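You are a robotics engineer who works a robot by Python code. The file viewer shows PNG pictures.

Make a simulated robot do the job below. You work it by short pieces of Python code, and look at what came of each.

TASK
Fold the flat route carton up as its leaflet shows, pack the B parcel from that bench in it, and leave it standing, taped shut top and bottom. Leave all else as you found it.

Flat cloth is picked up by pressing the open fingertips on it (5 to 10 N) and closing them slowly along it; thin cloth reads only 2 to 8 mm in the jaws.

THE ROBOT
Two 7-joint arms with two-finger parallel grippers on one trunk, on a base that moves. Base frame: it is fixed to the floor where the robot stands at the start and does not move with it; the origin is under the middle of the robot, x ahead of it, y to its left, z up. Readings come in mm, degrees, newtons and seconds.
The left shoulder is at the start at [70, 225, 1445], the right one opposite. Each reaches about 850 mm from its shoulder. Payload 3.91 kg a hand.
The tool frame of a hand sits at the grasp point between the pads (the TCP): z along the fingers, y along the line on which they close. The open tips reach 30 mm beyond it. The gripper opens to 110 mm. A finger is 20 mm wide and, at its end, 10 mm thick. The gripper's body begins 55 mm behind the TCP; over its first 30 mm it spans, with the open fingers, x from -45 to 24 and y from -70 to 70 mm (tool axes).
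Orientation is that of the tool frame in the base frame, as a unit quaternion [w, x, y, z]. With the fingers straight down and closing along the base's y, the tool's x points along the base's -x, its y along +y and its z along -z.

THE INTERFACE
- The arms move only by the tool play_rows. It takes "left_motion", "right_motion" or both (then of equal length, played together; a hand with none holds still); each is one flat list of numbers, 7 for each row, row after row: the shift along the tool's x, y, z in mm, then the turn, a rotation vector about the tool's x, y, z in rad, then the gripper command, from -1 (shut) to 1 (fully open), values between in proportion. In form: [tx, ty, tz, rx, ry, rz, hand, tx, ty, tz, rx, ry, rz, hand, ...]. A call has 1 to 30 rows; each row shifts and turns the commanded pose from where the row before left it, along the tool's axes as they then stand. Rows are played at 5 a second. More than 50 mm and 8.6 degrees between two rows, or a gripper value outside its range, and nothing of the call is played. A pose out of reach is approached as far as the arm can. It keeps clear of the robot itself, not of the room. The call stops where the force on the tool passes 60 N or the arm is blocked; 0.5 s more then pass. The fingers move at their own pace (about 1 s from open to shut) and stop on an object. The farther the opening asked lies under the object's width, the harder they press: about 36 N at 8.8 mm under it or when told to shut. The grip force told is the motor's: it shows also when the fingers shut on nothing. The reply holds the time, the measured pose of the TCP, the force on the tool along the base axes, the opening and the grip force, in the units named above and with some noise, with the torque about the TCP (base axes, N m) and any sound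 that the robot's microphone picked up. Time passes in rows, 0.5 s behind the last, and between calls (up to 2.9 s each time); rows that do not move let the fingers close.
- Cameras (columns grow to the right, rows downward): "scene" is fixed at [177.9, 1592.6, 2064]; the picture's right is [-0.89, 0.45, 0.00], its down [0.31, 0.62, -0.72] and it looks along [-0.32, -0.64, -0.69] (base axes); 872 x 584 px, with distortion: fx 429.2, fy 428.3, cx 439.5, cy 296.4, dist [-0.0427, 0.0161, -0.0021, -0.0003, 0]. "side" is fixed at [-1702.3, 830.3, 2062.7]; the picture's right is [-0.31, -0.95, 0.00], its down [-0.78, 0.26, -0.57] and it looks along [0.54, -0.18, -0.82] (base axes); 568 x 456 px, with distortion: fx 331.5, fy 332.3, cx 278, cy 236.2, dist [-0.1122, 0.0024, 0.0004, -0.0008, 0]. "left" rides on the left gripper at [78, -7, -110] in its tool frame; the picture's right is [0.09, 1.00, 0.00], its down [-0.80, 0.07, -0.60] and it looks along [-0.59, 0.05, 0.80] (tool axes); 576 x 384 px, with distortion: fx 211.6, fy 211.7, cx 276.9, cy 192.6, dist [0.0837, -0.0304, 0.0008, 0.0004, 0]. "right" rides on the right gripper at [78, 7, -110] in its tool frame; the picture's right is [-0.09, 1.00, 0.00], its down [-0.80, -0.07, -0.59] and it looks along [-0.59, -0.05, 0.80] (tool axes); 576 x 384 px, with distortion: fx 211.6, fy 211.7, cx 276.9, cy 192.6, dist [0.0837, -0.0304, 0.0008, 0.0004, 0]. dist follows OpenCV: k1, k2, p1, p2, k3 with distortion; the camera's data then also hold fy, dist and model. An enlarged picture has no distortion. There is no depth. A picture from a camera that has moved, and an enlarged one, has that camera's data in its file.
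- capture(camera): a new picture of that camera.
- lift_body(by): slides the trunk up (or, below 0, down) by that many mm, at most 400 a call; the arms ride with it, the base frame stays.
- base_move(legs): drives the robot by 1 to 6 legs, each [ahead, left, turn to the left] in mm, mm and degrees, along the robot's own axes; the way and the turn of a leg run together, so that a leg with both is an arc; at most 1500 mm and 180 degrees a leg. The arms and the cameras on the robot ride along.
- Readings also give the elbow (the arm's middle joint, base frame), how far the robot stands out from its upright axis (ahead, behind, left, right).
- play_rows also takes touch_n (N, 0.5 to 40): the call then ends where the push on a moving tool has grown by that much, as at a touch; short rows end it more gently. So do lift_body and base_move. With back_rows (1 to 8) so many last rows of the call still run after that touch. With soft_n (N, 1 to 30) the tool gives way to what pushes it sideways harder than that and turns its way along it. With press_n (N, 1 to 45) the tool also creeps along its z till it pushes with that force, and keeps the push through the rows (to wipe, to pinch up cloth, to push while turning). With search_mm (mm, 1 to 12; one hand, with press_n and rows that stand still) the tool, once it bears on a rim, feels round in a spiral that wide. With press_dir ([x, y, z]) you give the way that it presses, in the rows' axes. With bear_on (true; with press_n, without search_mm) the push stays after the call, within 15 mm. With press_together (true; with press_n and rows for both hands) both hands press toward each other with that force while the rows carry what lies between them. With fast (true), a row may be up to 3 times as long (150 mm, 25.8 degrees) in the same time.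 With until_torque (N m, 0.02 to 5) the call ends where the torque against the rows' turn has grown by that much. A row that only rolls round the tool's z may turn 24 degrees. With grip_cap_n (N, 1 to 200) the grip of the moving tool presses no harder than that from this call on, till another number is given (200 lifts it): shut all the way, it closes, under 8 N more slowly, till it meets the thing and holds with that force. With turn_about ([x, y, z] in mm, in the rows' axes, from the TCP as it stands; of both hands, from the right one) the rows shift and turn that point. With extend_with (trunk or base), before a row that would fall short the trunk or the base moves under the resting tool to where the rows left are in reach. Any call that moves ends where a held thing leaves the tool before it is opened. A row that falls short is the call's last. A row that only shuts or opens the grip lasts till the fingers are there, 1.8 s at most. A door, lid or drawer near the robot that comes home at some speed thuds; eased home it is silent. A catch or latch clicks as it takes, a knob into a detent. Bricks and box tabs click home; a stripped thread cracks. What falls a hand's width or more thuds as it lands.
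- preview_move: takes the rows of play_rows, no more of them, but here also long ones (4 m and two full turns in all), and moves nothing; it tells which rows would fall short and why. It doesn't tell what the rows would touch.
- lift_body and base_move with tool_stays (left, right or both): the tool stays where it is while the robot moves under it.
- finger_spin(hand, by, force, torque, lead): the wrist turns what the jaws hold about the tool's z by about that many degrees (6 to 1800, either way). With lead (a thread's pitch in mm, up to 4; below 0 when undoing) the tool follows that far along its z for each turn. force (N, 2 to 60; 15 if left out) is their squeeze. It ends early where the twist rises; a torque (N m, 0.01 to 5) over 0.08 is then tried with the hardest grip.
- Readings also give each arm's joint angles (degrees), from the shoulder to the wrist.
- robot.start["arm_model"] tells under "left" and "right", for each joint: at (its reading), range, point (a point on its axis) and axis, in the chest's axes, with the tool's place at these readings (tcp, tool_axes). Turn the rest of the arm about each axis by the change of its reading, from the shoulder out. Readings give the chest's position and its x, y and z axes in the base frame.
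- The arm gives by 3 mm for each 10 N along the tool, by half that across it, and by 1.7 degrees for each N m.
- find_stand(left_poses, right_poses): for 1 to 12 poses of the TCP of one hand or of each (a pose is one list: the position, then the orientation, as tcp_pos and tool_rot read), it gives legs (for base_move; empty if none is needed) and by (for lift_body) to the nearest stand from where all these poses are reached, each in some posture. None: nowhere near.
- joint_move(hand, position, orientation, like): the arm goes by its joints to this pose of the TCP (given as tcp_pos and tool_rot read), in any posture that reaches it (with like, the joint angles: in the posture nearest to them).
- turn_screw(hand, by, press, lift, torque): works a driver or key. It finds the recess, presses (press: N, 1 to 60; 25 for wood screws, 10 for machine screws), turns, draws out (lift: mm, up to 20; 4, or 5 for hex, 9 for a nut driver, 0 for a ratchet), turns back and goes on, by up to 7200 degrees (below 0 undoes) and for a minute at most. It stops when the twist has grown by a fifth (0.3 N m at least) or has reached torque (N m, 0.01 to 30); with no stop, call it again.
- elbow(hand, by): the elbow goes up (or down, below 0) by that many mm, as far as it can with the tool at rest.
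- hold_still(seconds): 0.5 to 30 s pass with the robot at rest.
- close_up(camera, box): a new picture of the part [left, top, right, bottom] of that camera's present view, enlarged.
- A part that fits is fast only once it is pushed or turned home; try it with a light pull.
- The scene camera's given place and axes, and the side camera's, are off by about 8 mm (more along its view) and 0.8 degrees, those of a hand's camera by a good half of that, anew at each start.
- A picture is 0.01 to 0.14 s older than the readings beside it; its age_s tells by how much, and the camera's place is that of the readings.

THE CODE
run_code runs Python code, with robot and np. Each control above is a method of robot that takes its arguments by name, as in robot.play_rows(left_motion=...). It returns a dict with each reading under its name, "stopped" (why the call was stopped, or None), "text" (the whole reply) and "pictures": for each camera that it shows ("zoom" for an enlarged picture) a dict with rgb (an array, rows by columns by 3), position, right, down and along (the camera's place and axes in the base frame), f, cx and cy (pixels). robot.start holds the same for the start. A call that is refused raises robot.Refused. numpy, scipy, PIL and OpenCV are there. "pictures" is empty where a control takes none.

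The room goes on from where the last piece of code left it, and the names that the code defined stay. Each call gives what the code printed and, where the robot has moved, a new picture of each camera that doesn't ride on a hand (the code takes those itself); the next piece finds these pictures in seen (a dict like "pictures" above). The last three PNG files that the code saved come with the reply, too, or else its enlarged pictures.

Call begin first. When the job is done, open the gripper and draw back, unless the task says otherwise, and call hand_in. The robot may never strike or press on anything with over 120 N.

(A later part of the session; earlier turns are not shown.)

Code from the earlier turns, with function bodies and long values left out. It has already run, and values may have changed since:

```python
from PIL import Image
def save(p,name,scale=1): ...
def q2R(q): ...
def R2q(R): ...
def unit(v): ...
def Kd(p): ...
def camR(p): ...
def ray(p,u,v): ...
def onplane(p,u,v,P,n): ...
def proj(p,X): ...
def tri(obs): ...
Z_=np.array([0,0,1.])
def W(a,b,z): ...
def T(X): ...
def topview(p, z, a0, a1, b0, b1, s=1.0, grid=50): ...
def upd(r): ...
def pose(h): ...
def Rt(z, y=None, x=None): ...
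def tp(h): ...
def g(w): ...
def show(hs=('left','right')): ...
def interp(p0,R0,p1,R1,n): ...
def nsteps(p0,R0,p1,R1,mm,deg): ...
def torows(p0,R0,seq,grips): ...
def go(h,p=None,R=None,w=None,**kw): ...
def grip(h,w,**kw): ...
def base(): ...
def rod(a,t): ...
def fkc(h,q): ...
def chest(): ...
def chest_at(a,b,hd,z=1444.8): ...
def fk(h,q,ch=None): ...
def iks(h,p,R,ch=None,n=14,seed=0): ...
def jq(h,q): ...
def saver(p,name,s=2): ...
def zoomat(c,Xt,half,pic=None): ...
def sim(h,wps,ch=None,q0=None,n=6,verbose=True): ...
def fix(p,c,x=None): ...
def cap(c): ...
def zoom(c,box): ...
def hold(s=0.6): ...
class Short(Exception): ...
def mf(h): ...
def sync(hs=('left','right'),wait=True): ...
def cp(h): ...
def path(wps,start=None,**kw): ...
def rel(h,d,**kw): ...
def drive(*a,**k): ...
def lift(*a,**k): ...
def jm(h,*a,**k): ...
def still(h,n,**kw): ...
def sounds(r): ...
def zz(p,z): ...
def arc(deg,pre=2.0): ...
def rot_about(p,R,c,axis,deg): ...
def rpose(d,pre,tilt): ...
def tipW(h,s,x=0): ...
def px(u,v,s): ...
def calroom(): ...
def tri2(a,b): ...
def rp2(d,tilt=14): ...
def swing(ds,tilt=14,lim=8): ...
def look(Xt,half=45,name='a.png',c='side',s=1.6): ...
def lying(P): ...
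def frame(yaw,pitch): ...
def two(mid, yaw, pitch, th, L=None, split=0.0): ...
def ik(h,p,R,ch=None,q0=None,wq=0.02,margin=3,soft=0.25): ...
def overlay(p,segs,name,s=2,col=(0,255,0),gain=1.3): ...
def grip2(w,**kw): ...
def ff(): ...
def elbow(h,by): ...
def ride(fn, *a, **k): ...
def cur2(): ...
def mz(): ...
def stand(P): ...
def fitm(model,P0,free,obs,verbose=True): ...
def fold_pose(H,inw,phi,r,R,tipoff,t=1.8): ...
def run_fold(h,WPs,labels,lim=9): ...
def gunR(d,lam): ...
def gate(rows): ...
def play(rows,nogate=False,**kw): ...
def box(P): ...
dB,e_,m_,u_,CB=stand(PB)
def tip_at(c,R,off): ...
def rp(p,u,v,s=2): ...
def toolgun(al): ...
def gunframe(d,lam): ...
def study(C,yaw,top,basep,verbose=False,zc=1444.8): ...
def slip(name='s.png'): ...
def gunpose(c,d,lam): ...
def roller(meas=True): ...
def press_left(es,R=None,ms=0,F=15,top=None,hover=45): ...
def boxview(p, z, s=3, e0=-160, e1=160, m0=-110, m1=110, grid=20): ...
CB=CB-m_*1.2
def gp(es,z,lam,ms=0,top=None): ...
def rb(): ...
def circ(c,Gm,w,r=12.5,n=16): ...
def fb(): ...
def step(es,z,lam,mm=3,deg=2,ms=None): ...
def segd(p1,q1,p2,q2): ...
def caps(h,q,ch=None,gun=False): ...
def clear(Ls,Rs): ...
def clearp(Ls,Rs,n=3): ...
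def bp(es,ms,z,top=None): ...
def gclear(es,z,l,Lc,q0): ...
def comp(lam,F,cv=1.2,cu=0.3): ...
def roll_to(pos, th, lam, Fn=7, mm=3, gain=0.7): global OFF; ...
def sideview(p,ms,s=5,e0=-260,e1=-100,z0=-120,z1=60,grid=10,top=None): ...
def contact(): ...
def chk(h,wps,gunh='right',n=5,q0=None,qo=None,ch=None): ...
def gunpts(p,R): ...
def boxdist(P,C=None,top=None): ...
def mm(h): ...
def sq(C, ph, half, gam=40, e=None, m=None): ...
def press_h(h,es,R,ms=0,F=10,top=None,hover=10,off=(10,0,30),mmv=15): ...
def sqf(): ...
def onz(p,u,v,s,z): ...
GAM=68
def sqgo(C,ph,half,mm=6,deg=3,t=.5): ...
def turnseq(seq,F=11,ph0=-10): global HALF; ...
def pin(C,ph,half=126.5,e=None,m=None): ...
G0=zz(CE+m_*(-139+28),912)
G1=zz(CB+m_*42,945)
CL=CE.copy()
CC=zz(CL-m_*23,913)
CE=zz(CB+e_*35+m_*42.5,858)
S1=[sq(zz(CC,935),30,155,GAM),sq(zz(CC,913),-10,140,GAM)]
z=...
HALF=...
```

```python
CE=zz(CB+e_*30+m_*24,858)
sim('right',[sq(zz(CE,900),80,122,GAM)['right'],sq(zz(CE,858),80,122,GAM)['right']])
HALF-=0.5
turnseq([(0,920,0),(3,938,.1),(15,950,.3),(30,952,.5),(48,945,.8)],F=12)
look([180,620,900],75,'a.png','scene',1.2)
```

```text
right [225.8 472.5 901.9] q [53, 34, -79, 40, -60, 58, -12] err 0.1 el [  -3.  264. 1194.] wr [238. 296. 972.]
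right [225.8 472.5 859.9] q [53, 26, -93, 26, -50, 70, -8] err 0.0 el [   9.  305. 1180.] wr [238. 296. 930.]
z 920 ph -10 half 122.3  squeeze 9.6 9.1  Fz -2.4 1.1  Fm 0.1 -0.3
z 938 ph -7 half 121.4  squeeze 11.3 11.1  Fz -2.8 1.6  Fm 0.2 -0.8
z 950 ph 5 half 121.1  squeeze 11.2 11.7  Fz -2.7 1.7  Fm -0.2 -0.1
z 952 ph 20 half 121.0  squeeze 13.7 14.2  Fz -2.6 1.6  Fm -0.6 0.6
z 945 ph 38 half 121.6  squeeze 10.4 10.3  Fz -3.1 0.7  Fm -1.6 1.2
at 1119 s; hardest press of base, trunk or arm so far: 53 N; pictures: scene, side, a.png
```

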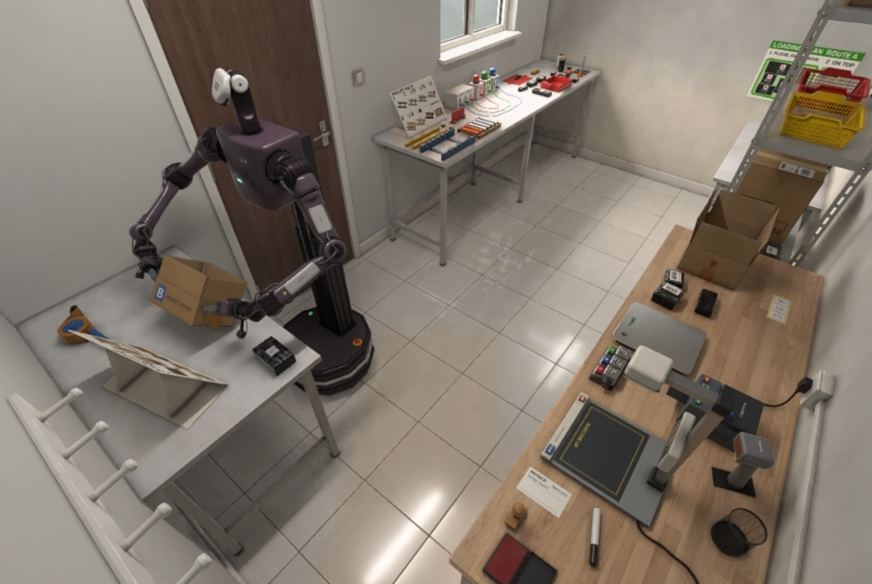

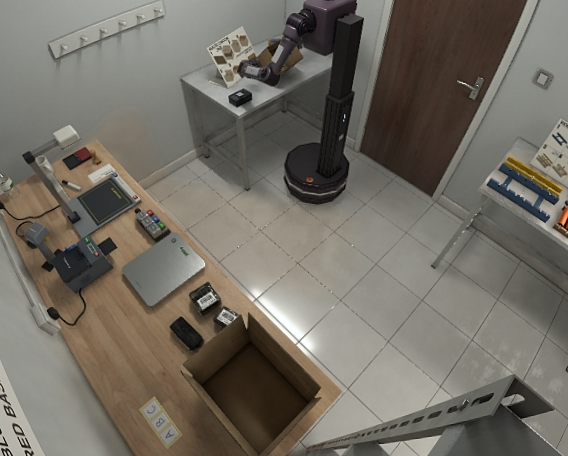

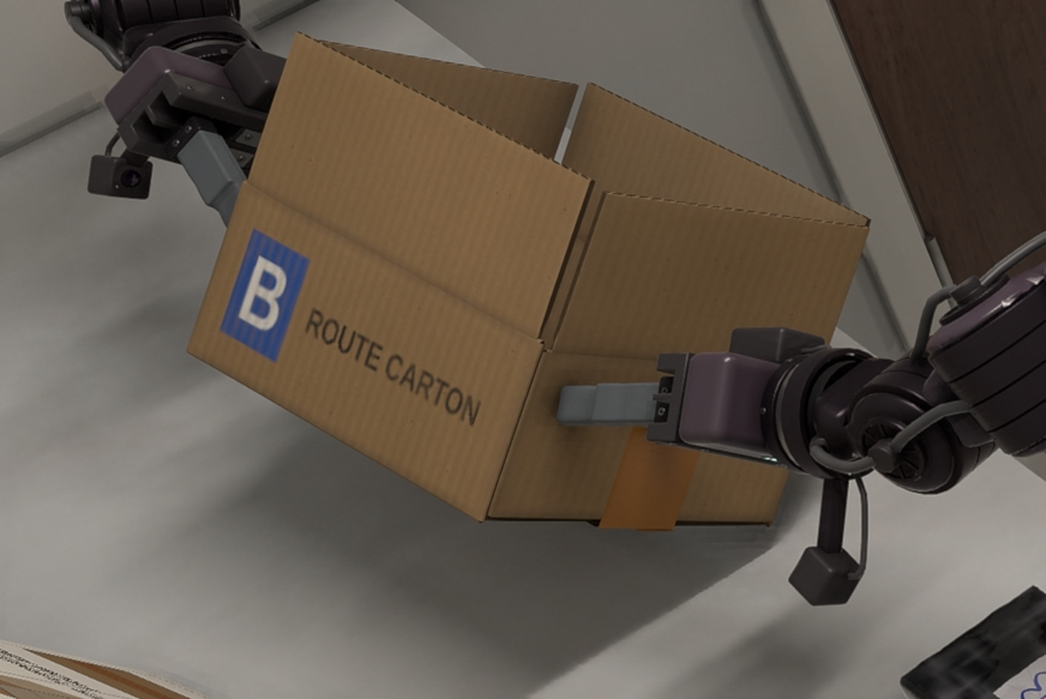

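```python
for sh in (30,40,50):
    p,R=sq(zz(CB+e_*sh+m_*20,858),80,131,GAM)['left']; c=p+R@np.array([88,-7,-115.])
    d=np.maximum(np.abs(c-np.array([123,1001,806]))-[43,66,26],0); print(sh,c,np.linalg.norm(d)-24)
CE=zz(CB+e_*45+m_*20,858)
sim('right',[sq(zz(CE,900),80,122,GAM)['right'],sq(zz(CE,858),80,131,GAM)['right']])
turnseq([(64,925,1),(80,900,1),(90,876,1)],F=12)
for z in (868,864,861.5,859.5,857.5,855.5,853.5):
    sqgo(zz(CE,z),80,HALF,mm=2,t=.8)
    if mf('left')[2]+mf('right')[2]>0.8: break
ZL=z
look([170,620,860],75,'a.png','scene',1.2); look([150,620,860],55,'b.png','side',1.5)
```

```text
30 [157.6 923.1 820.8] -12.14631627242727
40 [159.  913.2 820.8] -2.2455464235974887
50 [160.4 903.3 820.8] 7.655223425232407
right [223.9 457.1 901.9] q [53, 36, -81, 40, -61, 60, -14] err 0.0 el [  -2.  258. 1196.] wr [236. 281. 972.]
right [225.2 448.2 859.9] q [54, 27, -96, 25, -48, 74, -8] err 0.0 el [  10.  299. 1182.] wr [238. 272. 930.]
z 925 ph 54 half 121.1  squeeze 11.6 11.9  Fz -2.3 1.0  Fm -2.0 2.2
z 900 ph 70 half 121.0  squeeze 11.9 11.9  Fz -1.5 0.1  Fm -2.5 2.3
z 876 ph 80 half 121.0  squeeze 11.5 11.5  Fz -1.3 -0.1  Fm -2.3 2.3
z 868 ph 80 half 120.8  squeeze 12.1 12.1  Fz -1.3 0.8  Fm -2.3 2.7
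z 864 ph 80 half 120.8  squeeze 12.7 13.0  Fz -1.4 1.1  Fm -2.6 2.8
z 862 ph 80 half 120.8  squeeze 12.2 12.2  Fz -0.4 0.3  Fm -3.0 2.8
z 860 ph 80 half 120.8  squeeze 11.6 12.1  Fz -0.4 -0.3  Fm -2.5 2.7
z 858 ph 80 half 120.8  squeeze 11.0 10.9  Fz -0.6 0.2  Fm -2.1 2.5
z 856 ph 80 half 120.8  squeeze 11.5 11.3  Fz 3.8 -0.5  Fm -2.3 2.5
at 1135 s; hardest press of base, trunk or arm so far: 53 N; pictures: scene, side, a.png, b.png
```

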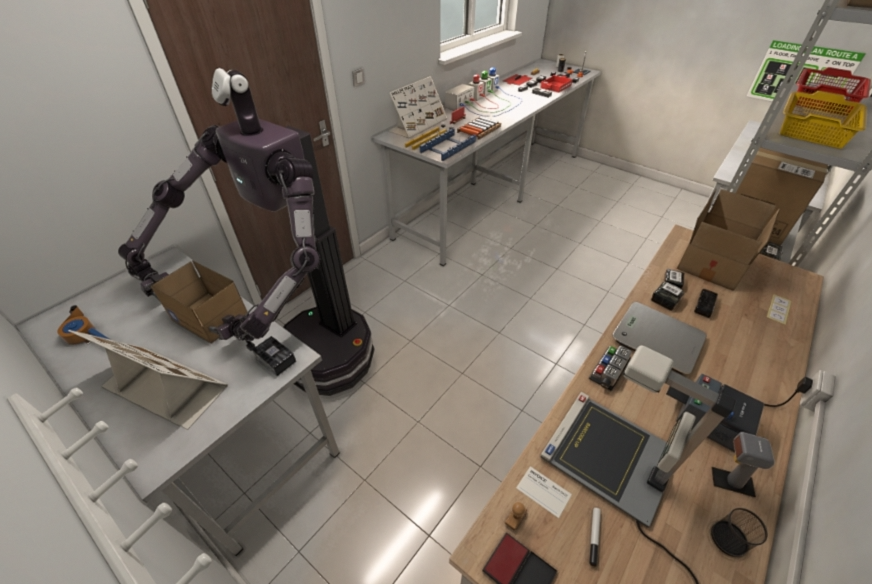

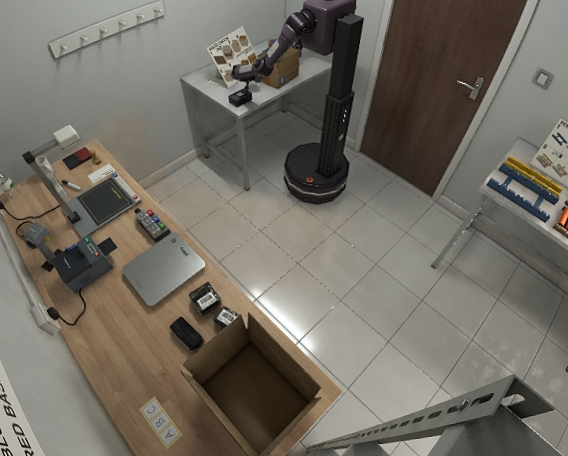

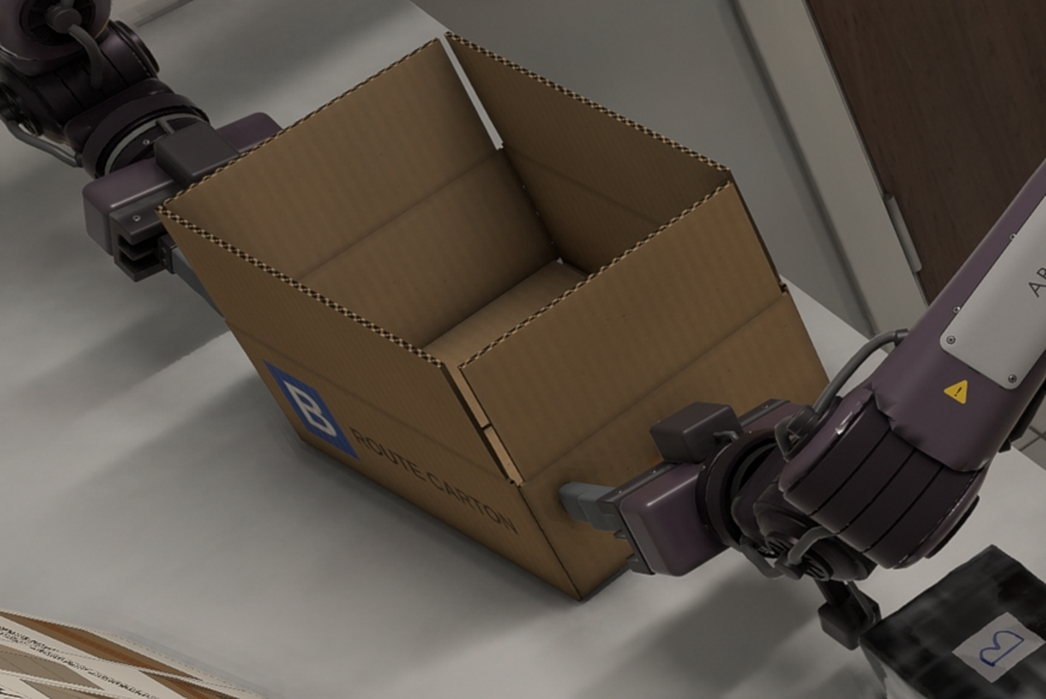

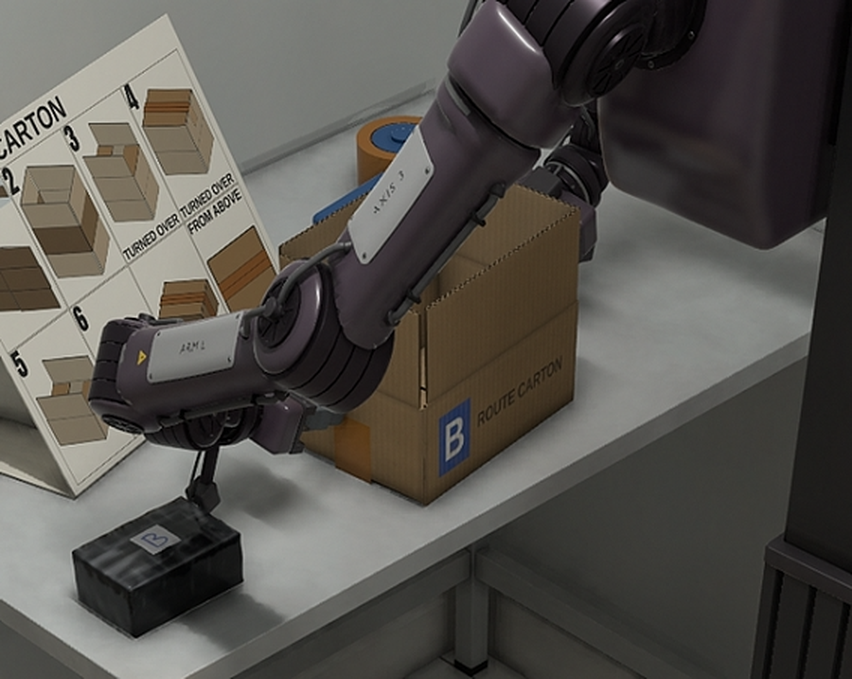

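```python
path([{'left':sq(zz(CE,856.5),80,HALF,GAM)['left'],'right':sq(zz(CE,853.5),80,HALF,GAM)['right']}],mm=2); hold(.5); print(sqf())
path([{'left':sq(zz(CE,857),80,130,GAM)['left'],'right':sq(zz(CE,854.5),80,133,GAM)['right']}],mm=2); hold(.5); print(sqf())
path([sq(zz(CE,875),80,133,GAM),sq(zz(CE,905),80,150,GAM)],mm=6)
S1=[sq(zz(CE-m_*20,960),80,175,50),sq(zz(CE-m_*30,1010),85,190,30)]
for h in ('left','right'): q=chk(h,[s[h] for s in S1],gunh=None)
zc_=look([160,610,880],62,'a.png','scene',1.2); zs_=look([150,610,880],45,'b.png','side',1.5); show()
```

```text
(np.float64(11.486359485234736), np.float64(11.741896477697399), array([-3.4, 11.1,  3. ]), array([  3.8, -11.3,   1.4]))
(np.float64(-1.112723222026708), np.float64(0.3014837856153058), array([ 0.1, -1.1,  0.4]), array([-0.2, -0.3,  0.1]))
left [152. 809. 971.] q [13, 43, -18, 95, -70, 0, 10] err 0.0 el [-187. 1056. 1133.] clear (289, 'fing', 'fing')
left [ 141.  816. 1031.] q [42, 57, -46, 109, -73, -4, 41] err 0.0 el [-132. 1104. 1226.] clear (318, 'fing', 'fing')
right [210. 404. 971.] q [48, 59, -63, 76, -62, 32, 2] err 0.1 el [ -68.  166. 1240.] clear (290, 'fing', 'fing')
right [ 201.  393. 1031.] q [61, 64, -66, 92, -73, 14, 20] err 0.0 el [ -67.  152. 1282.] clear (320, 'fing', 'fing')
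left p [178.7 791.3 908.1] x [0.11, 0.39, -0.91] y [0.97, 0.14, 0.17] z [0.19, -0.91, -0.37] F [ 0.1 -0.4 -0.6] M [-0.01, 0.0, 0.02] w 50.4 gf 0.0 J [21, 33, -26, 65, -71, 20, -13] el [-148. 1015. 1118.]
right p [227.8 427.7 910.7] x [0.22, -0.34, -0.91] y [-0.97, -0.14, -0.18] z [-0.07, 0.93, -0.37] F [ 0.5 -0.3 -0.5] M [0.01, -0.0, 0.0] w 50.1 gf 0.1 J [56, 35, -87, 34, -65, 66, -19] el [   7.  259. 1206.]
at 1141 s; hardest press of base, trunk or arm so far: 53 N; pictures: scene, side, a.png, b.png
```

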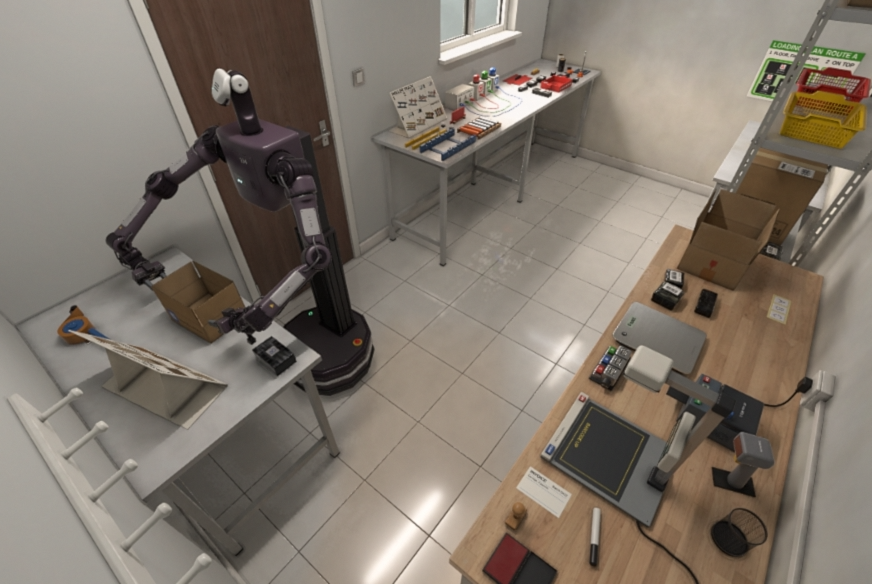

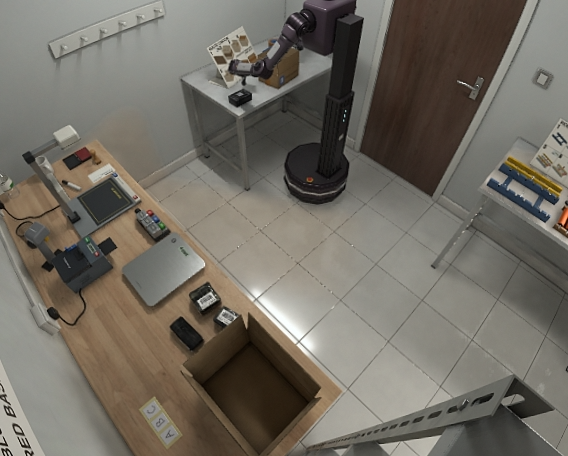

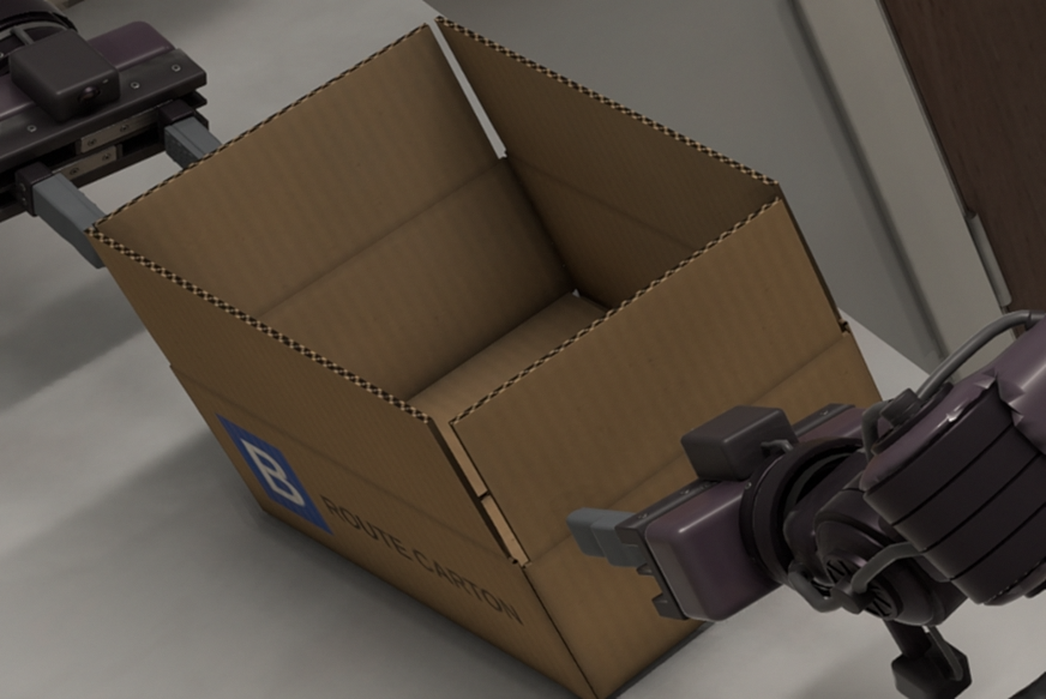

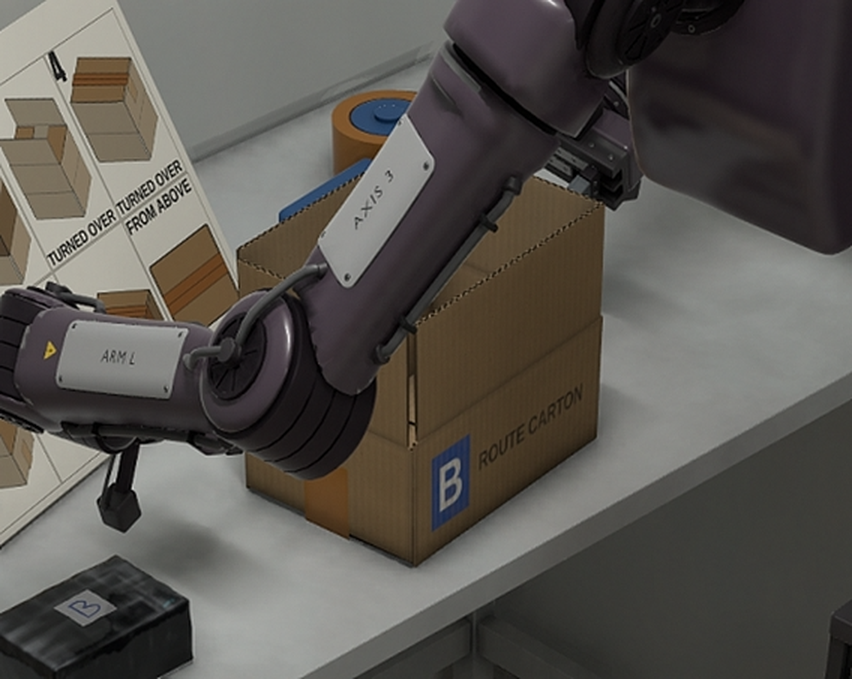

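```python
np.set_printoptions(precision=2,suppress=True)
def inb(R): return np.array([e_,m_,Z_])@R
for n in ['HL','HR','HN','HNr','HF']:
    v=np.array(globals()[n],float)-zz(CB,0); print(n,np.array([v@e_,v@m_,v[2]]))
for n in ['RL','RR','RN','RF','RLs','RRs','RP','Rp','Rv','RD']:
    try: print(n,'(cols x,y,z in e,m,Z)',inb(np.array(globals()[n])).T.round(2).tolist())
    except Exception as ex: print(n,ex)
for n in ['tipL','tipR','tipN','tipF','ZHS','ZHL','PB','PB2','PPK']: print(n,globals()[n])
for n in ['WN','WF','WPs']:
    print(n)
    for w in globals()[n]:
        v=np.array(w[0])-zz(CB,0); print('   ',np.array([v@e_,v@m_,v[2]]),inb(w[1]).T.round(2).tolist())
np.set_printoptions(precision=1,suppress=True)
```

```text
HL [-126.94    7.04  970.5 ]
HR [286.69   0.22 970.5 ]
HN [ 706.59 -381.94 -102.3 ]
HNr [ 72.  -89.3 972. ]
HF [  2.   95.7 974. ]
RL (cols x,y,z in e,m,Z) [[-0.0, -1.0, -0.0], [-1.0, 0.0, 0.0], [-0.0, 0.0, -1.0]]
RR (cols x,y,z in e,m,Z) [[0.91, 0.02, -0.42], [0.03, -1.0, 0.0], [-0.42, -0.01, -0.91]]
RN (cols x,y,z in e,m,Z) [[0.71, -0.0, -0.71], [-0.0, -1.0, -0.0], [-0.71, 0.0, -0.71]]
RF (cols x,y,z in e,m,Z) [[-0.91, -0.0, -0.42], [-0.0, 1.0, -0.0], [0.42, -0.0, -0.91]]
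RLs (cols x,y,z in e,m,Z) [[-1.0, 0.01, 0.0], [0.01, 1.0, 0.0], [0.0, 0.0, -1.0]]
RRs (cols x,y,z in e,m,Z) [[1.0, -0.01, 0.0], [-0.01, -1.0, 0.0], [0.0, 0.0, -1.0]]
RP (cols x,y,z in e,m,Z) [[-0.97, 0.23, 0.0], [0.23, 0.97, 0.0], [0.0, 0.0, -1.0]]
Rp (cols x,y,z in e,m,Z) [[0.91, 0.02, -0.42], [0.03, -1.0, -0.0], [-0.42, -0.01, -0.91]]
Rv (cols x,y,z in e,m,Z) [[-0.0, -1.0, 0.0], [-1.0, 0.0, -0.0], [0.0, -0.0, -1.0]]
RD (cols x,y,z in e,m,Z) [[0.99, -0.14, 0.0], [-0.14, -0.99, 0.0], [0.0, 0.0, -1.0]]
tipL [0, 25, 30]
tipR [0, -25, 30]
tipN [8, 25, 30]
tipF [8, 25, 30]
ZHS 970.5
ZHL 974.0
PB [180.5  649.5    8.08  90.   252.37 185.04  90.67 101.85   3.36   4.22 779.1 ]
PB2 [180.5  649.5    8.08  90.   252.37 185.04  90.67 101.85   3.36   4.22 779.1   94.    85.    65.    73.  ]
PPK [506.2  368.04 815.5 ]
WN
    [  87.68  -74.79 1060.02] [[0.71, -0.0, -0.71], [-0.0, -1.0, -0.0], [-0.71, 0.0, -0.71]]
    [  87.68  -66.18 1060.87] [[0.71, -0.0, -0.71], [-0.0, -1.0, -0.0], [-0.71, 0.0, -0.71]]
    [  87.68  -50.07 1059.22] [[0.71, -0.0, -0.71], [-0.0, -1.0, -0.0], [-0.71, 0.0, -0.71]]
    [  87.68  -34.94 1053.46] [[0.71, -0.0, -0.71], [-0.0, -1.0, -0.0], [-0.71, 0.0, -0.71]]
    [  87.68  -21.81 1043.98] [[0.71, -0.0, -0.71], [-0.0, -1.0, -0.0], [-0.71, 0.0, -0.71]]
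    [  87.68  -11.58 1031.43] [[0.71, -0.0, -0.71], [-0.0, -1.0, -0.0], [-0.71, 0.0, -0.71]]
    [  87.68   -4.96 1016.66] [[0.71, -0.0, -0.71], [-0.0, -1.0, -0.0], [-0.71, 0.0, -0.71]]
    [  87.68   -2.65 1004.99] [[0.71, -0.0, -0.71], [-0.0, -1.0, -0.0], [-0.71, 0.0, -0.71]]
WF
    [  -3.35   85.77 1066.81] [[-0.91, -0.0, -0.42], [-0.0, 1.0, -0.0], [0.42, -0.0, -0.91]]
    [  -3.35   72.5  1068.58] [[-0.91, -0.0, -0.42], [-0.0, 1.0, -0.0], [0.42, -0.0, -0.91]]
    [  -3.35   55.87 1066.87] [[-0.91, -0.0, -0.42], [-0.0, 1.0, -0.0], [0.42, -0.0, -0.91]]
    [  -3.35   40.26 1060.91] [[-0.91, -0.0, -0.42], [-0.0, 1.0, -0.0], [0.42, -0.0, -0.91]]
    [  -3.35   26.72 1051.11] [[-0.91, -0.0, -0.42], [-0.0, 1.0, -0.0], [0.42, -0.0, -0.91]]
    [  -3.35   16.17 1038.14] [[-0.91, -0.0, -0.42], [-0.0, 1.0, -0.0], [0.42, -0.0, -0.91]]
    [  -3.35    9.35 1022.89] [[-0.91, -0.0, -0.42], [-0.0, 1.0, -0.0], [0.42, -0.0, -0.91]]
    [  -3.35    7.1  1011.96] [[-0.91, -0.0, -0.42], [-0.0, 1.0, -0.0], [0.42, -0.0, -0.91]]
    [  -3.35    6.7  1006.38] [[-0.91, -0.0, -0.42], [-0.0, 1.0, -0.0], [0.42, -0.0, -0.91]]
WPs
    [ 269.43    0.34 1057.9 ] [[-0.0, -1.0, 0.0], [-1.0, 0.0, -0.0], [0.0, -0.0, -1.0]]
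    [ 263.38    0.37 1058.4 ] [[-0.0, -1.0, 0.0], [-1.0, 0.0, -0.0], [0.0, -0.0, -1.0]]
    [ 248.31    0.43 1056.89] [[-0.0, -1.0, 0.0], [-1.0, 0.0, -0.0], [0.0, -0.0, -1.0]]
    [ 234.14    0.49 1051.53] [[-0.0, -1.0, 0.0], [-1.0, 0.0, -0.0], [0.0, -0.0, -1.0]]
    [ 221.84    0.54 1042.69] [[-0.0, -1.0, 0.0], [-1.0, 0.0, -0.0], [0.0, -0.0, -1.0]]
    [ 212.25    0.58 1030.96] [[-0.0, -1.0, 0.0], [-1.0, 0.0, -0.0], [0.0, -0.0, -1.0]]
    [ 206.02    0.61 1017.15] [[-0.0, -1.0, 0.0], [-1.0, 0.0, -0.0], [0.0, -0.0, -1.0]]
    [ 203.58    0.62 1002.2 ] [[-0.0, -1.0, 0.0], [-1.0, 0.0, -0.0], [0.0, -0.0, -1.0]]
    [204.15   0.61 992.1 ] [[-0.0, -1.0, 0.0], [-1.0, 0.0, -0.0], [0.0, -0.0, -1.0]]
    [206.46   0.6  982.26] [[-0.0, -1.0, 0.0], [-1.0, 0.0, -0.0], [0.0, -0.0, -1.0]]
at 1141 s; hardest press of base, trunk or arm so far: 53 N; pictures: none, as the robot has not moved
```

```python
import linecache
ks=sorted([k for k in linecache.cache if k.startswith('code') and k[4:].isdigit()],key=lambda k:int(k[4:]))
obs=[(zc_,1.2,dict(Fr3=(86,232),Fl3=(430,417),Nr3=(438,18),Nl3=(780,185),Lf3=(452,422),Ln3=(778,197),Rn3=(428,24),Rf3=(94,227),Fr2=(171,367),Lf2=(526,562),Ln2=(843,331),Nr2=(507,158),Fr1=(262,510))),
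     (zs_,1.5,dict(Nl1=(415,566),Nr1=(596,437),Nr2=(602,316),Nl2=(415,441),Nl3=(417,322),Nr3=(603,206),Fl1=(246,488)))]
P0=[160,603,8,90,252.4,183,90.7,101.9,3.4,3,691,0,0,0,0]
PU=fitm(box,P0,[0,1,2,3,5,9,10,11,12,13,14],obs)
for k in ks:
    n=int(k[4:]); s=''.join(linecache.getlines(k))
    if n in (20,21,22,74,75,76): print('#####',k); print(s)
```

```text
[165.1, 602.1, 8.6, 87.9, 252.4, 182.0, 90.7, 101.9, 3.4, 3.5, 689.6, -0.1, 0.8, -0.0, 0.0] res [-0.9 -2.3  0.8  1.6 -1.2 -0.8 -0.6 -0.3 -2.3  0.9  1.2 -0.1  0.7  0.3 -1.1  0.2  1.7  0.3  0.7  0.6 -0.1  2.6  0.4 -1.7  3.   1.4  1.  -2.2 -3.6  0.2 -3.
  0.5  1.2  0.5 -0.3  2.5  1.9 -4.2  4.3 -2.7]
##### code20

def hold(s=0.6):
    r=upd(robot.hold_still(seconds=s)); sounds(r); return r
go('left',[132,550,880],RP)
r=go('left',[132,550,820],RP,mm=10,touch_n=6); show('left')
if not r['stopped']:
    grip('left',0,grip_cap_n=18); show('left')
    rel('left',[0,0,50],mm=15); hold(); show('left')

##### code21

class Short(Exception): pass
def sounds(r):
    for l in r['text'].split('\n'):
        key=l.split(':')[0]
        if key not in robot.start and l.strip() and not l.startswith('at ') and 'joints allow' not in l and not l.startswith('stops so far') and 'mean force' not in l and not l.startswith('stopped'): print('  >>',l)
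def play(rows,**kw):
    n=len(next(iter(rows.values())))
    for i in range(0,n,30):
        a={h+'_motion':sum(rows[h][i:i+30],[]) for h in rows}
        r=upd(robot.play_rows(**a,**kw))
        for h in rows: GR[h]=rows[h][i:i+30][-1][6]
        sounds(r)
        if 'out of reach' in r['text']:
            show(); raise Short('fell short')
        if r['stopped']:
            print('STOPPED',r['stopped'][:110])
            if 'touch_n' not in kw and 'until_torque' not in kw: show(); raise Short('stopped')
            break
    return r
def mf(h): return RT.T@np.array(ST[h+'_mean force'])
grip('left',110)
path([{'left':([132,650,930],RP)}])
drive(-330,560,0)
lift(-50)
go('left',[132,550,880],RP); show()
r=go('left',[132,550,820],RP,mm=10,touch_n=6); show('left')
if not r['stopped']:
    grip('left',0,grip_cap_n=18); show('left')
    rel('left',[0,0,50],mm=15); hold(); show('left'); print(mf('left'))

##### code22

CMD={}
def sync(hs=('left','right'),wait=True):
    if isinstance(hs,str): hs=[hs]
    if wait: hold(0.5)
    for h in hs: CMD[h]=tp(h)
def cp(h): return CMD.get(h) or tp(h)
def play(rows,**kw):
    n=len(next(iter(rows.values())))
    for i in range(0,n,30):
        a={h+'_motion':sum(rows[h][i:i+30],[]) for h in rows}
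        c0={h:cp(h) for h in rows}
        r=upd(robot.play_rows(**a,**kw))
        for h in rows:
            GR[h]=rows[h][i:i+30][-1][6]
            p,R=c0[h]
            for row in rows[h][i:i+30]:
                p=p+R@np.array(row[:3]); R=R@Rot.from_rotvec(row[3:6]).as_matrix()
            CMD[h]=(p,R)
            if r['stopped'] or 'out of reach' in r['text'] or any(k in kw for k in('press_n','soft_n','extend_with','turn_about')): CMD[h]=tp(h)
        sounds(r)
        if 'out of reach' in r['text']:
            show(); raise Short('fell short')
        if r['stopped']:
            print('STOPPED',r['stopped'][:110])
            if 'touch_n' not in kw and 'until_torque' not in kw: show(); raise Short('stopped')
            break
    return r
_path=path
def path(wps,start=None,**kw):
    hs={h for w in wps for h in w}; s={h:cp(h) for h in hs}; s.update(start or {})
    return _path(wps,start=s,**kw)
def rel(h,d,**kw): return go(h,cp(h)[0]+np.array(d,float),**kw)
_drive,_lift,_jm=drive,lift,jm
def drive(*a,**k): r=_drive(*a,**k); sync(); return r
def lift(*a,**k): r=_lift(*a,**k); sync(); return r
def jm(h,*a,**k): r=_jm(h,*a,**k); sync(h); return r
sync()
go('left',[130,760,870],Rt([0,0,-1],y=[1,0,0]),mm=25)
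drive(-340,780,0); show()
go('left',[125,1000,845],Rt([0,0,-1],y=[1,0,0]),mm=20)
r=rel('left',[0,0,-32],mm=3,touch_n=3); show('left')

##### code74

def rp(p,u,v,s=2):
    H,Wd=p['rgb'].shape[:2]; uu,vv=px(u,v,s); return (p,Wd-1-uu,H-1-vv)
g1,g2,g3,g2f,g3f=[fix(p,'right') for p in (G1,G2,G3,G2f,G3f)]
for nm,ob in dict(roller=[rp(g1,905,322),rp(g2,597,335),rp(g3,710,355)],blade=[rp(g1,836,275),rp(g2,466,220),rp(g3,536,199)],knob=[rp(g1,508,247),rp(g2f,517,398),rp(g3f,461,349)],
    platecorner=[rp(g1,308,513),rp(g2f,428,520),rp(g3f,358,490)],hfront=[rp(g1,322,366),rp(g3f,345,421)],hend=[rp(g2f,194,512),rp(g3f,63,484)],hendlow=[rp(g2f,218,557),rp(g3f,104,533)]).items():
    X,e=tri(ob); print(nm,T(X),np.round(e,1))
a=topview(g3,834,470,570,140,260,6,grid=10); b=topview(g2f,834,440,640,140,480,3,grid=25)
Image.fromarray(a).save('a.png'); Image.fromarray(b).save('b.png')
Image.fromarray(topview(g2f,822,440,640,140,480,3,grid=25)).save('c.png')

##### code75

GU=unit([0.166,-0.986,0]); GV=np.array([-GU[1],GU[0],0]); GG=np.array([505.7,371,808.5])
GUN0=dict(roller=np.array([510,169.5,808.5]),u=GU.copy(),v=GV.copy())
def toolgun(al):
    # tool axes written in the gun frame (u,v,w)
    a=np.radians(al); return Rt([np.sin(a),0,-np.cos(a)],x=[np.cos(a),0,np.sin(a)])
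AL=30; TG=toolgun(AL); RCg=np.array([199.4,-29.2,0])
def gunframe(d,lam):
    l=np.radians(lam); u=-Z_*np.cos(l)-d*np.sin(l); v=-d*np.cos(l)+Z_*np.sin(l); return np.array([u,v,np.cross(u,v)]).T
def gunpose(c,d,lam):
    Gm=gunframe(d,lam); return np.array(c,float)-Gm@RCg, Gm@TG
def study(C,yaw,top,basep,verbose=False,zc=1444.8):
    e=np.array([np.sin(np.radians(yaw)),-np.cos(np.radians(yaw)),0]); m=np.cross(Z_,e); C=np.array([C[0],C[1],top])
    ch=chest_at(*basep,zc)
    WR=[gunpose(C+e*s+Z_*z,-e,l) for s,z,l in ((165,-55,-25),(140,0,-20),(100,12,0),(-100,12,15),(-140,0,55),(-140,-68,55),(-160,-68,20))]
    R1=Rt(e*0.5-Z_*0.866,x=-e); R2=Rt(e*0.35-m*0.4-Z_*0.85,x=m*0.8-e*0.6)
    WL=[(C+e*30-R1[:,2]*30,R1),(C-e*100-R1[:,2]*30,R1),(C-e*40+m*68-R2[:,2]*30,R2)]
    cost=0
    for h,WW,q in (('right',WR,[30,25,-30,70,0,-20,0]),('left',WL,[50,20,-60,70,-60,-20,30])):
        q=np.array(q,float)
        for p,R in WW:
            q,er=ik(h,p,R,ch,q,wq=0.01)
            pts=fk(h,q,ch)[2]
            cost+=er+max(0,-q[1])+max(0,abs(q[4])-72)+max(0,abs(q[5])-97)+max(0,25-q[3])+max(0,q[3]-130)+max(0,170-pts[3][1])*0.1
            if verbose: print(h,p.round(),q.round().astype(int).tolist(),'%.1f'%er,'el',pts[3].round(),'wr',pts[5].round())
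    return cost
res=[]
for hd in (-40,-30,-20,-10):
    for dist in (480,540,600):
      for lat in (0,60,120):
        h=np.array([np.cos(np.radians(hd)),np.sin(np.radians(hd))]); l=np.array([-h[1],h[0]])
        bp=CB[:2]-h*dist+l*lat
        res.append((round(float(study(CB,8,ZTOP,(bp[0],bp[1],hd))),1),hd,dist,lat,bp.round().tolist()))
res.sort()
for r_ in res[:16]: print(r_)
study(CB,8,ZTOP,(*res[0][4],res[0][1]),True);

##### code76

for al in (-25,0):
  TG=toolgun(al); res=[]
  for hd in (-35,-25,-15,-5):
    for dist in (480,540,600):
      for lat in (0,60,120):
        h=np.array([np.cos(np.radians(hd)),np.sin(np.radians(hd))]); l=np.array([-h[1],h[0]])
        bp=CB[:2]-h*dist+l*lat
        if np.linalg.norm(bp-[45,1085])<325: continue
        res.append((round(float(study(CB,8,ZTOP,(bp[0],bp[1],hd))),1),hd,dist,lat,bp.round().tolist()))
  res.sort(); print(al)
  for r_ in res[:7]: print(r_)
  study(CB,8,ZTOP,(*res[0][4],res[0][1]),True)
at 1141 s; hardest press of base, trunk or arm so far: 53 N; pictures: none, as the robot has not moved
```

```python
path([S1[0]],mm=12,deg=4); hold(.5)
CBold,eold,mold=CB.copy(),e_.copy(),m_.copy()
dB,e_,m_,u_,CB=box(PU); CB=zz(CB,780); D_=-e_; ZTOP=884.; ZHS=881.; ZHL=884.5
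RPa=Rt([0,0,-1],y=[1,0,0]); RPb=Rt([0,0,-1],y=m_)
PL_=zz(CB+e_*25,828)
WP=[(np.array([130,920,975.]),Rt([0,-.35,-.93],y=[1,0,0])),(np.array([123,1001,900.]),RPa)]
q=chk('left',WP+[(np.array([123,1001,820.]),RPa),(np.array([123,960,1040.]),RPa),(zz(PL_,1040),RPb),(PL_,RPb)],gunh=None)
ch=chest_at(-250,660,0,1348); print('base nearer')
q=chk('left',[(np.array([123,1001,820.]),RPa),(np.array([123,960,1040.]),RPa),(zz(PL_,1040),RPb),(PL_,RPb)],gunh=None,q0=np.array([50,40,-60,60,-70,0,30.]),ch=ch)
```

```text
left [130. 920. 975.] q [54, 63, -66, 95, -74, 3, 23] err 0.0 el [-133. 1119. 1264.] clear (334, 'upper', 'upper')
left [ 123. 1001.  900.] q [56, 61, -79, 88, -70, -15, 19] err 0.0 el [-122. 1113. 1260.] clear (334, 'upper', 'upper')
left [ 123. 1001.  820.] q [51, 54, -83, 76, -60, -15, 13] err 0.0 el [-108. 1092. 1227.] clear (334, 'upper', 'upper')
left [ 123.  960. 1040.] q [105, 62, -117, 107, -75, 3, 40] err 0.1 el [-105. 1117. 1378.] clear (334, 'upper', 'upper')
left [ 169.  577. 1040.] q [97, -4, -108, 75, -73, 12, 85] err 0.2 el [  54.  831. 1379.] clear (132, 'fing', 'fing')
left [169. 577. 828.] q [58, -10, -89, 39, -68, -24, 50] err 0.4 el [   6.  794. 1192.] clear (96, 'wrist', 'fing')
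base nearer
left [ 123. 1001.  820.] q [35, 63, -71, 92, -58, -23, 18] err 0.0 el [ -85. 1144. 1225.] clear (334, 'upper', 'upper')
left [ 123.  960. 1040.] q [103, 71, -115, 122, -78, -3, 50] err 0.1 el [ -67. 1164. 1366.] clear (334, 'upper', 'upper')
left [ 169.  577. 1040.] q [97, -3, -107, 85, -73, 9, 97] err 0.1 el [ 118.  849. 1382.] clear (139, 'fing', 'fing')
left [169. 577. 828.] q [57, -7, -93, 53, -69, -26, 64] err 0.2 el [  67.  831. 1185.] clear (103, 'body', 'fing')
at 1144 s; hardest press of base, trunk or arm so far: 53 N; pictures: scene, side
```

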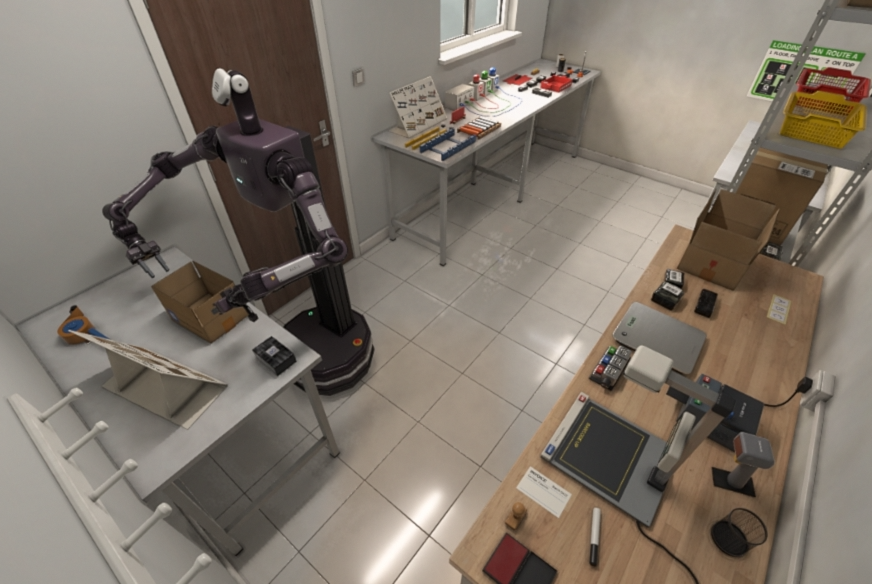

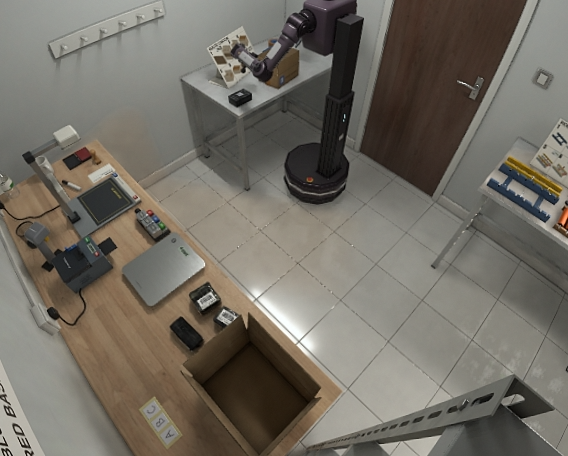

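```python
path([{'left':(*w,110)} for w in WP],mm=15,deg=5); hold(.5); show()
pl=cap('left'); save(pl,'a.png',1.5); Image.fromarray(topview(pl,830,40,210,900,1100,4,grid=20)).save('b.png')
look([123,1001,830],40,'c.png','scene',1.0)
```

```text
left p [ 125.  1003.5  899.8] x [0.0, 1.0, -0.01] y [1.0, -0.0, -0.0] z [-0.0, -0.01, -1.0] F [ 0.5 -0.4  0.8] M [-0.01, 0.06, 0.0] w 109.3 gf 0.2 J [49, 61, -69, 88, -73, -18, 17] el [-131. 1112. 1247.]
right p [209.9 403.2 974.4] x [0.23, -0.61, -0.76] y [-0.97, -0.14, -0.18] z [0.0, 0.78, -0.63] F [-0.2 -0.1 -0.4] M [0.02, 0.04, -0.01] w 50.1 gf 0.1 J [45, 58, -58, 76, -65, 31, 0] el [ -77.  166. 1232.]
at 1148 s; hardest press of base, trunk or arm so far: 53 N; pictures: scene, side, a.png, b.png, c.png
```

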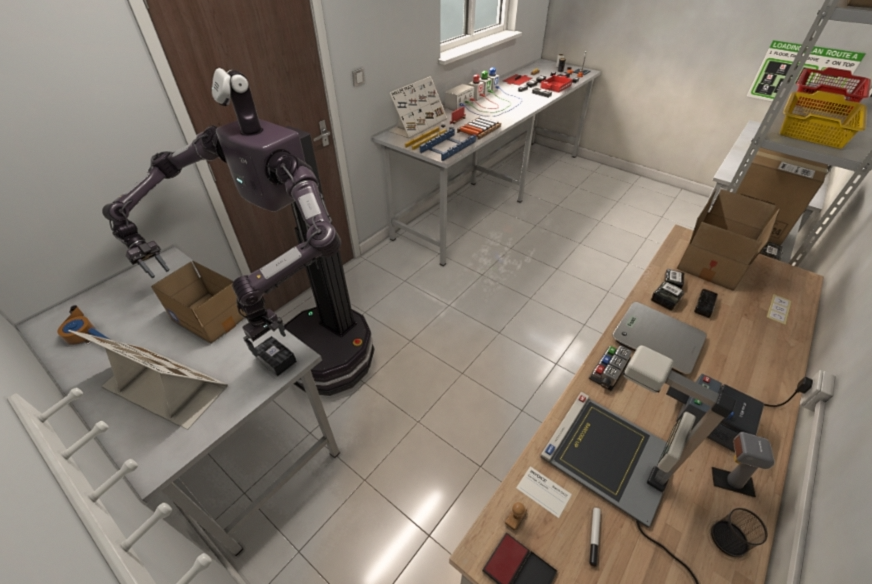

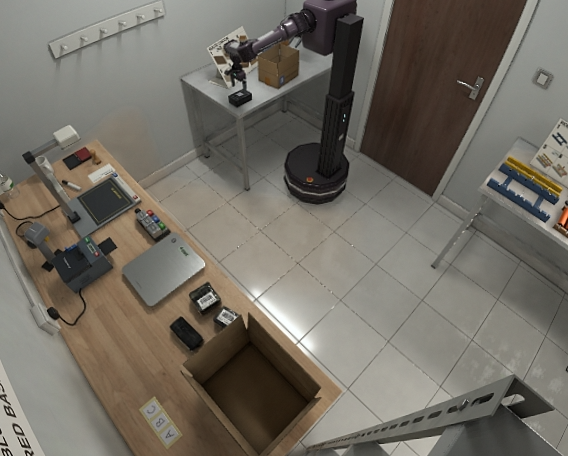

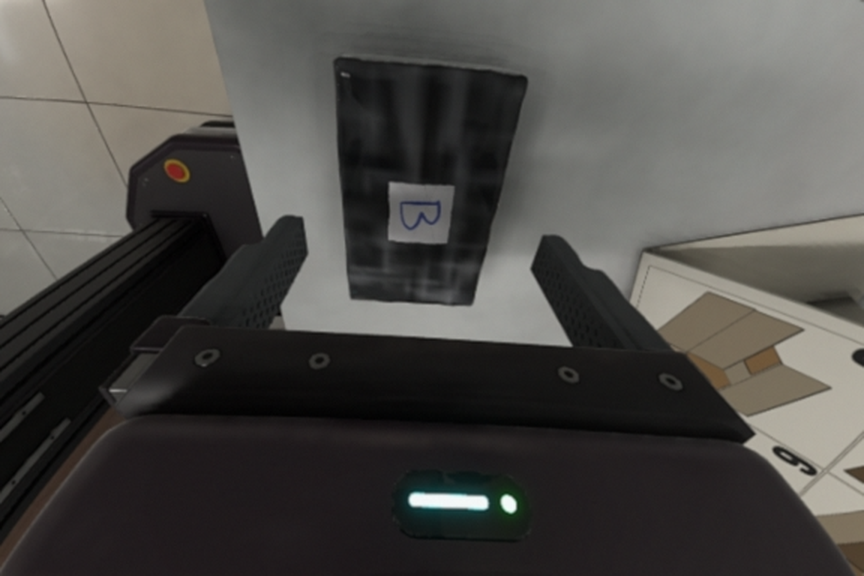

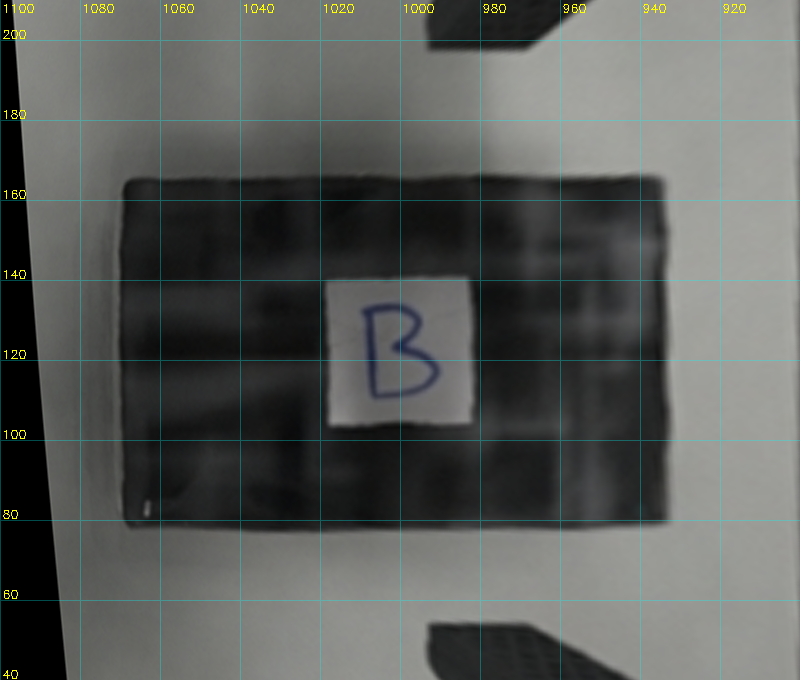

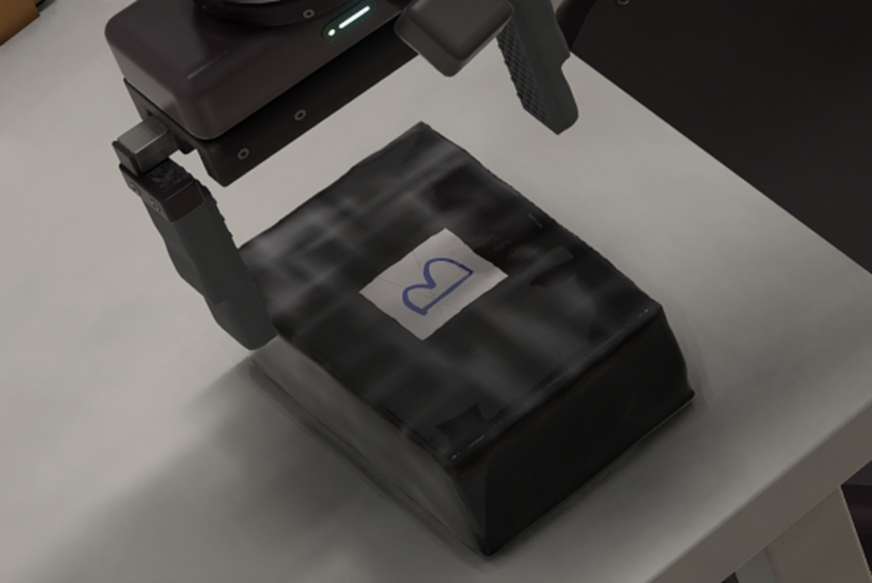

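```python
go('left',[121,1005,870],RPa,mm=10)
r=go('left',[121,1005,820],RPa,mm=10,touch_n=6); show('left')
if not r['stopped']:
    grip('left',0,grip_cap_n=18); hold(.5); show('left'); PZ=tp('left')[0][2]
    rel('left',[0,0,50],mm=12); hold(); show('left'); print(mf('left'))
    look([123,1001,860],45,'c.png','scene',1.0)
    for bp_ in ((-290,740,-15),(-263,800,-22),(-300,700,-10)):
        ch=chest_at(*bp_,1400); print(bp_)
        q=chk('left',[(zz(PL_,1040),RPb),(PL_,RPb)],gunh=None,q0=np.array([70,30,-90,70,-70,0,40.]),ch=ch)
```

```text
left p [ 123.  1006.6  820.3] x [0.0, 1.0, -0.01] y [1.0, -0.0, -0.0] z [-0.0, -0.01, -1.0] F [ 0.1 -0.6  0.4] M [0.0, -0.01, 0.03] w 109.3 gf 0.0 J [44, 54, -72, 75, -62, -18, 8] el [-123. 1093. 1216.]
left p [ 123.5 1006.5  820.4] x [0.01, 1.0, -0.0] y [1.0, -0.01, 0.0] z [0.0, -0.0, -1.0] F [-1.1  0.7  1.5] M [-0.03, 0.27, -0.03] w 91.7 gf 17.8 J [44, 54, -72, 75, -62, -19, 9] el [-125. 1093. 1217.]
left p [ 124.4 1007.2  869.7] x [0.0, 1.0, -0.0] y [1.0, -0.0, 0.0] z [0.0, -0.0, -1.0] F [-0.9 -0.6 -4.6] M [-0.0, 0.01, 0.01] w 91.7 gf 17.7 J [46, 59, -70, 83, -69, -19, 13] el [-134. 1105. 1236.]
[ 0.3  0.2 -3.3]
(-290, 740, -15)
left [ 169.  577. 1040.] q [88, 1, -107, 72, -73, 4, 95] err 0.1 el [ 123.  848. 1385.] clear (154, 'body', 'fing')
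left [169. 577. 828.] q [49, -11, -74, 25, -58, -34, 44] err 0.6 el [  35.  808. 1216.] clear (126, 'fore2', 'fing')
(-263, 800, -22)
left [ 169.  577. 1040.] q [88, 0, -107, 71, -74, 3, 102] err 0.1 el [ 158.  852. 1384.] clear (145, 'body', 'fing')
left [169. 577. 828.] q [48, -12, -70, 25, -56, -38, 47] err 0.6 el [  63.  827. 1212.] clear (117, 'body', 'fing')
(-300, 700, -10)
left [ 169.  577. 1040.] q [88, 1, -107, 72, -73, 3, 91] err 0.1 el [ 102.  844. 1385.] clear (157, 'fing', 'fing')
left [169. 577. 828.] q [50, -11, -76, 26, -58, -34, 40] err 0.6 el [  18.  797. 1216.] clear (125, 'fore2', 'fing')
at 1156 s; hardest press of base, trunk or arm so far: 53 N; pictures: scene, side, c.png
```

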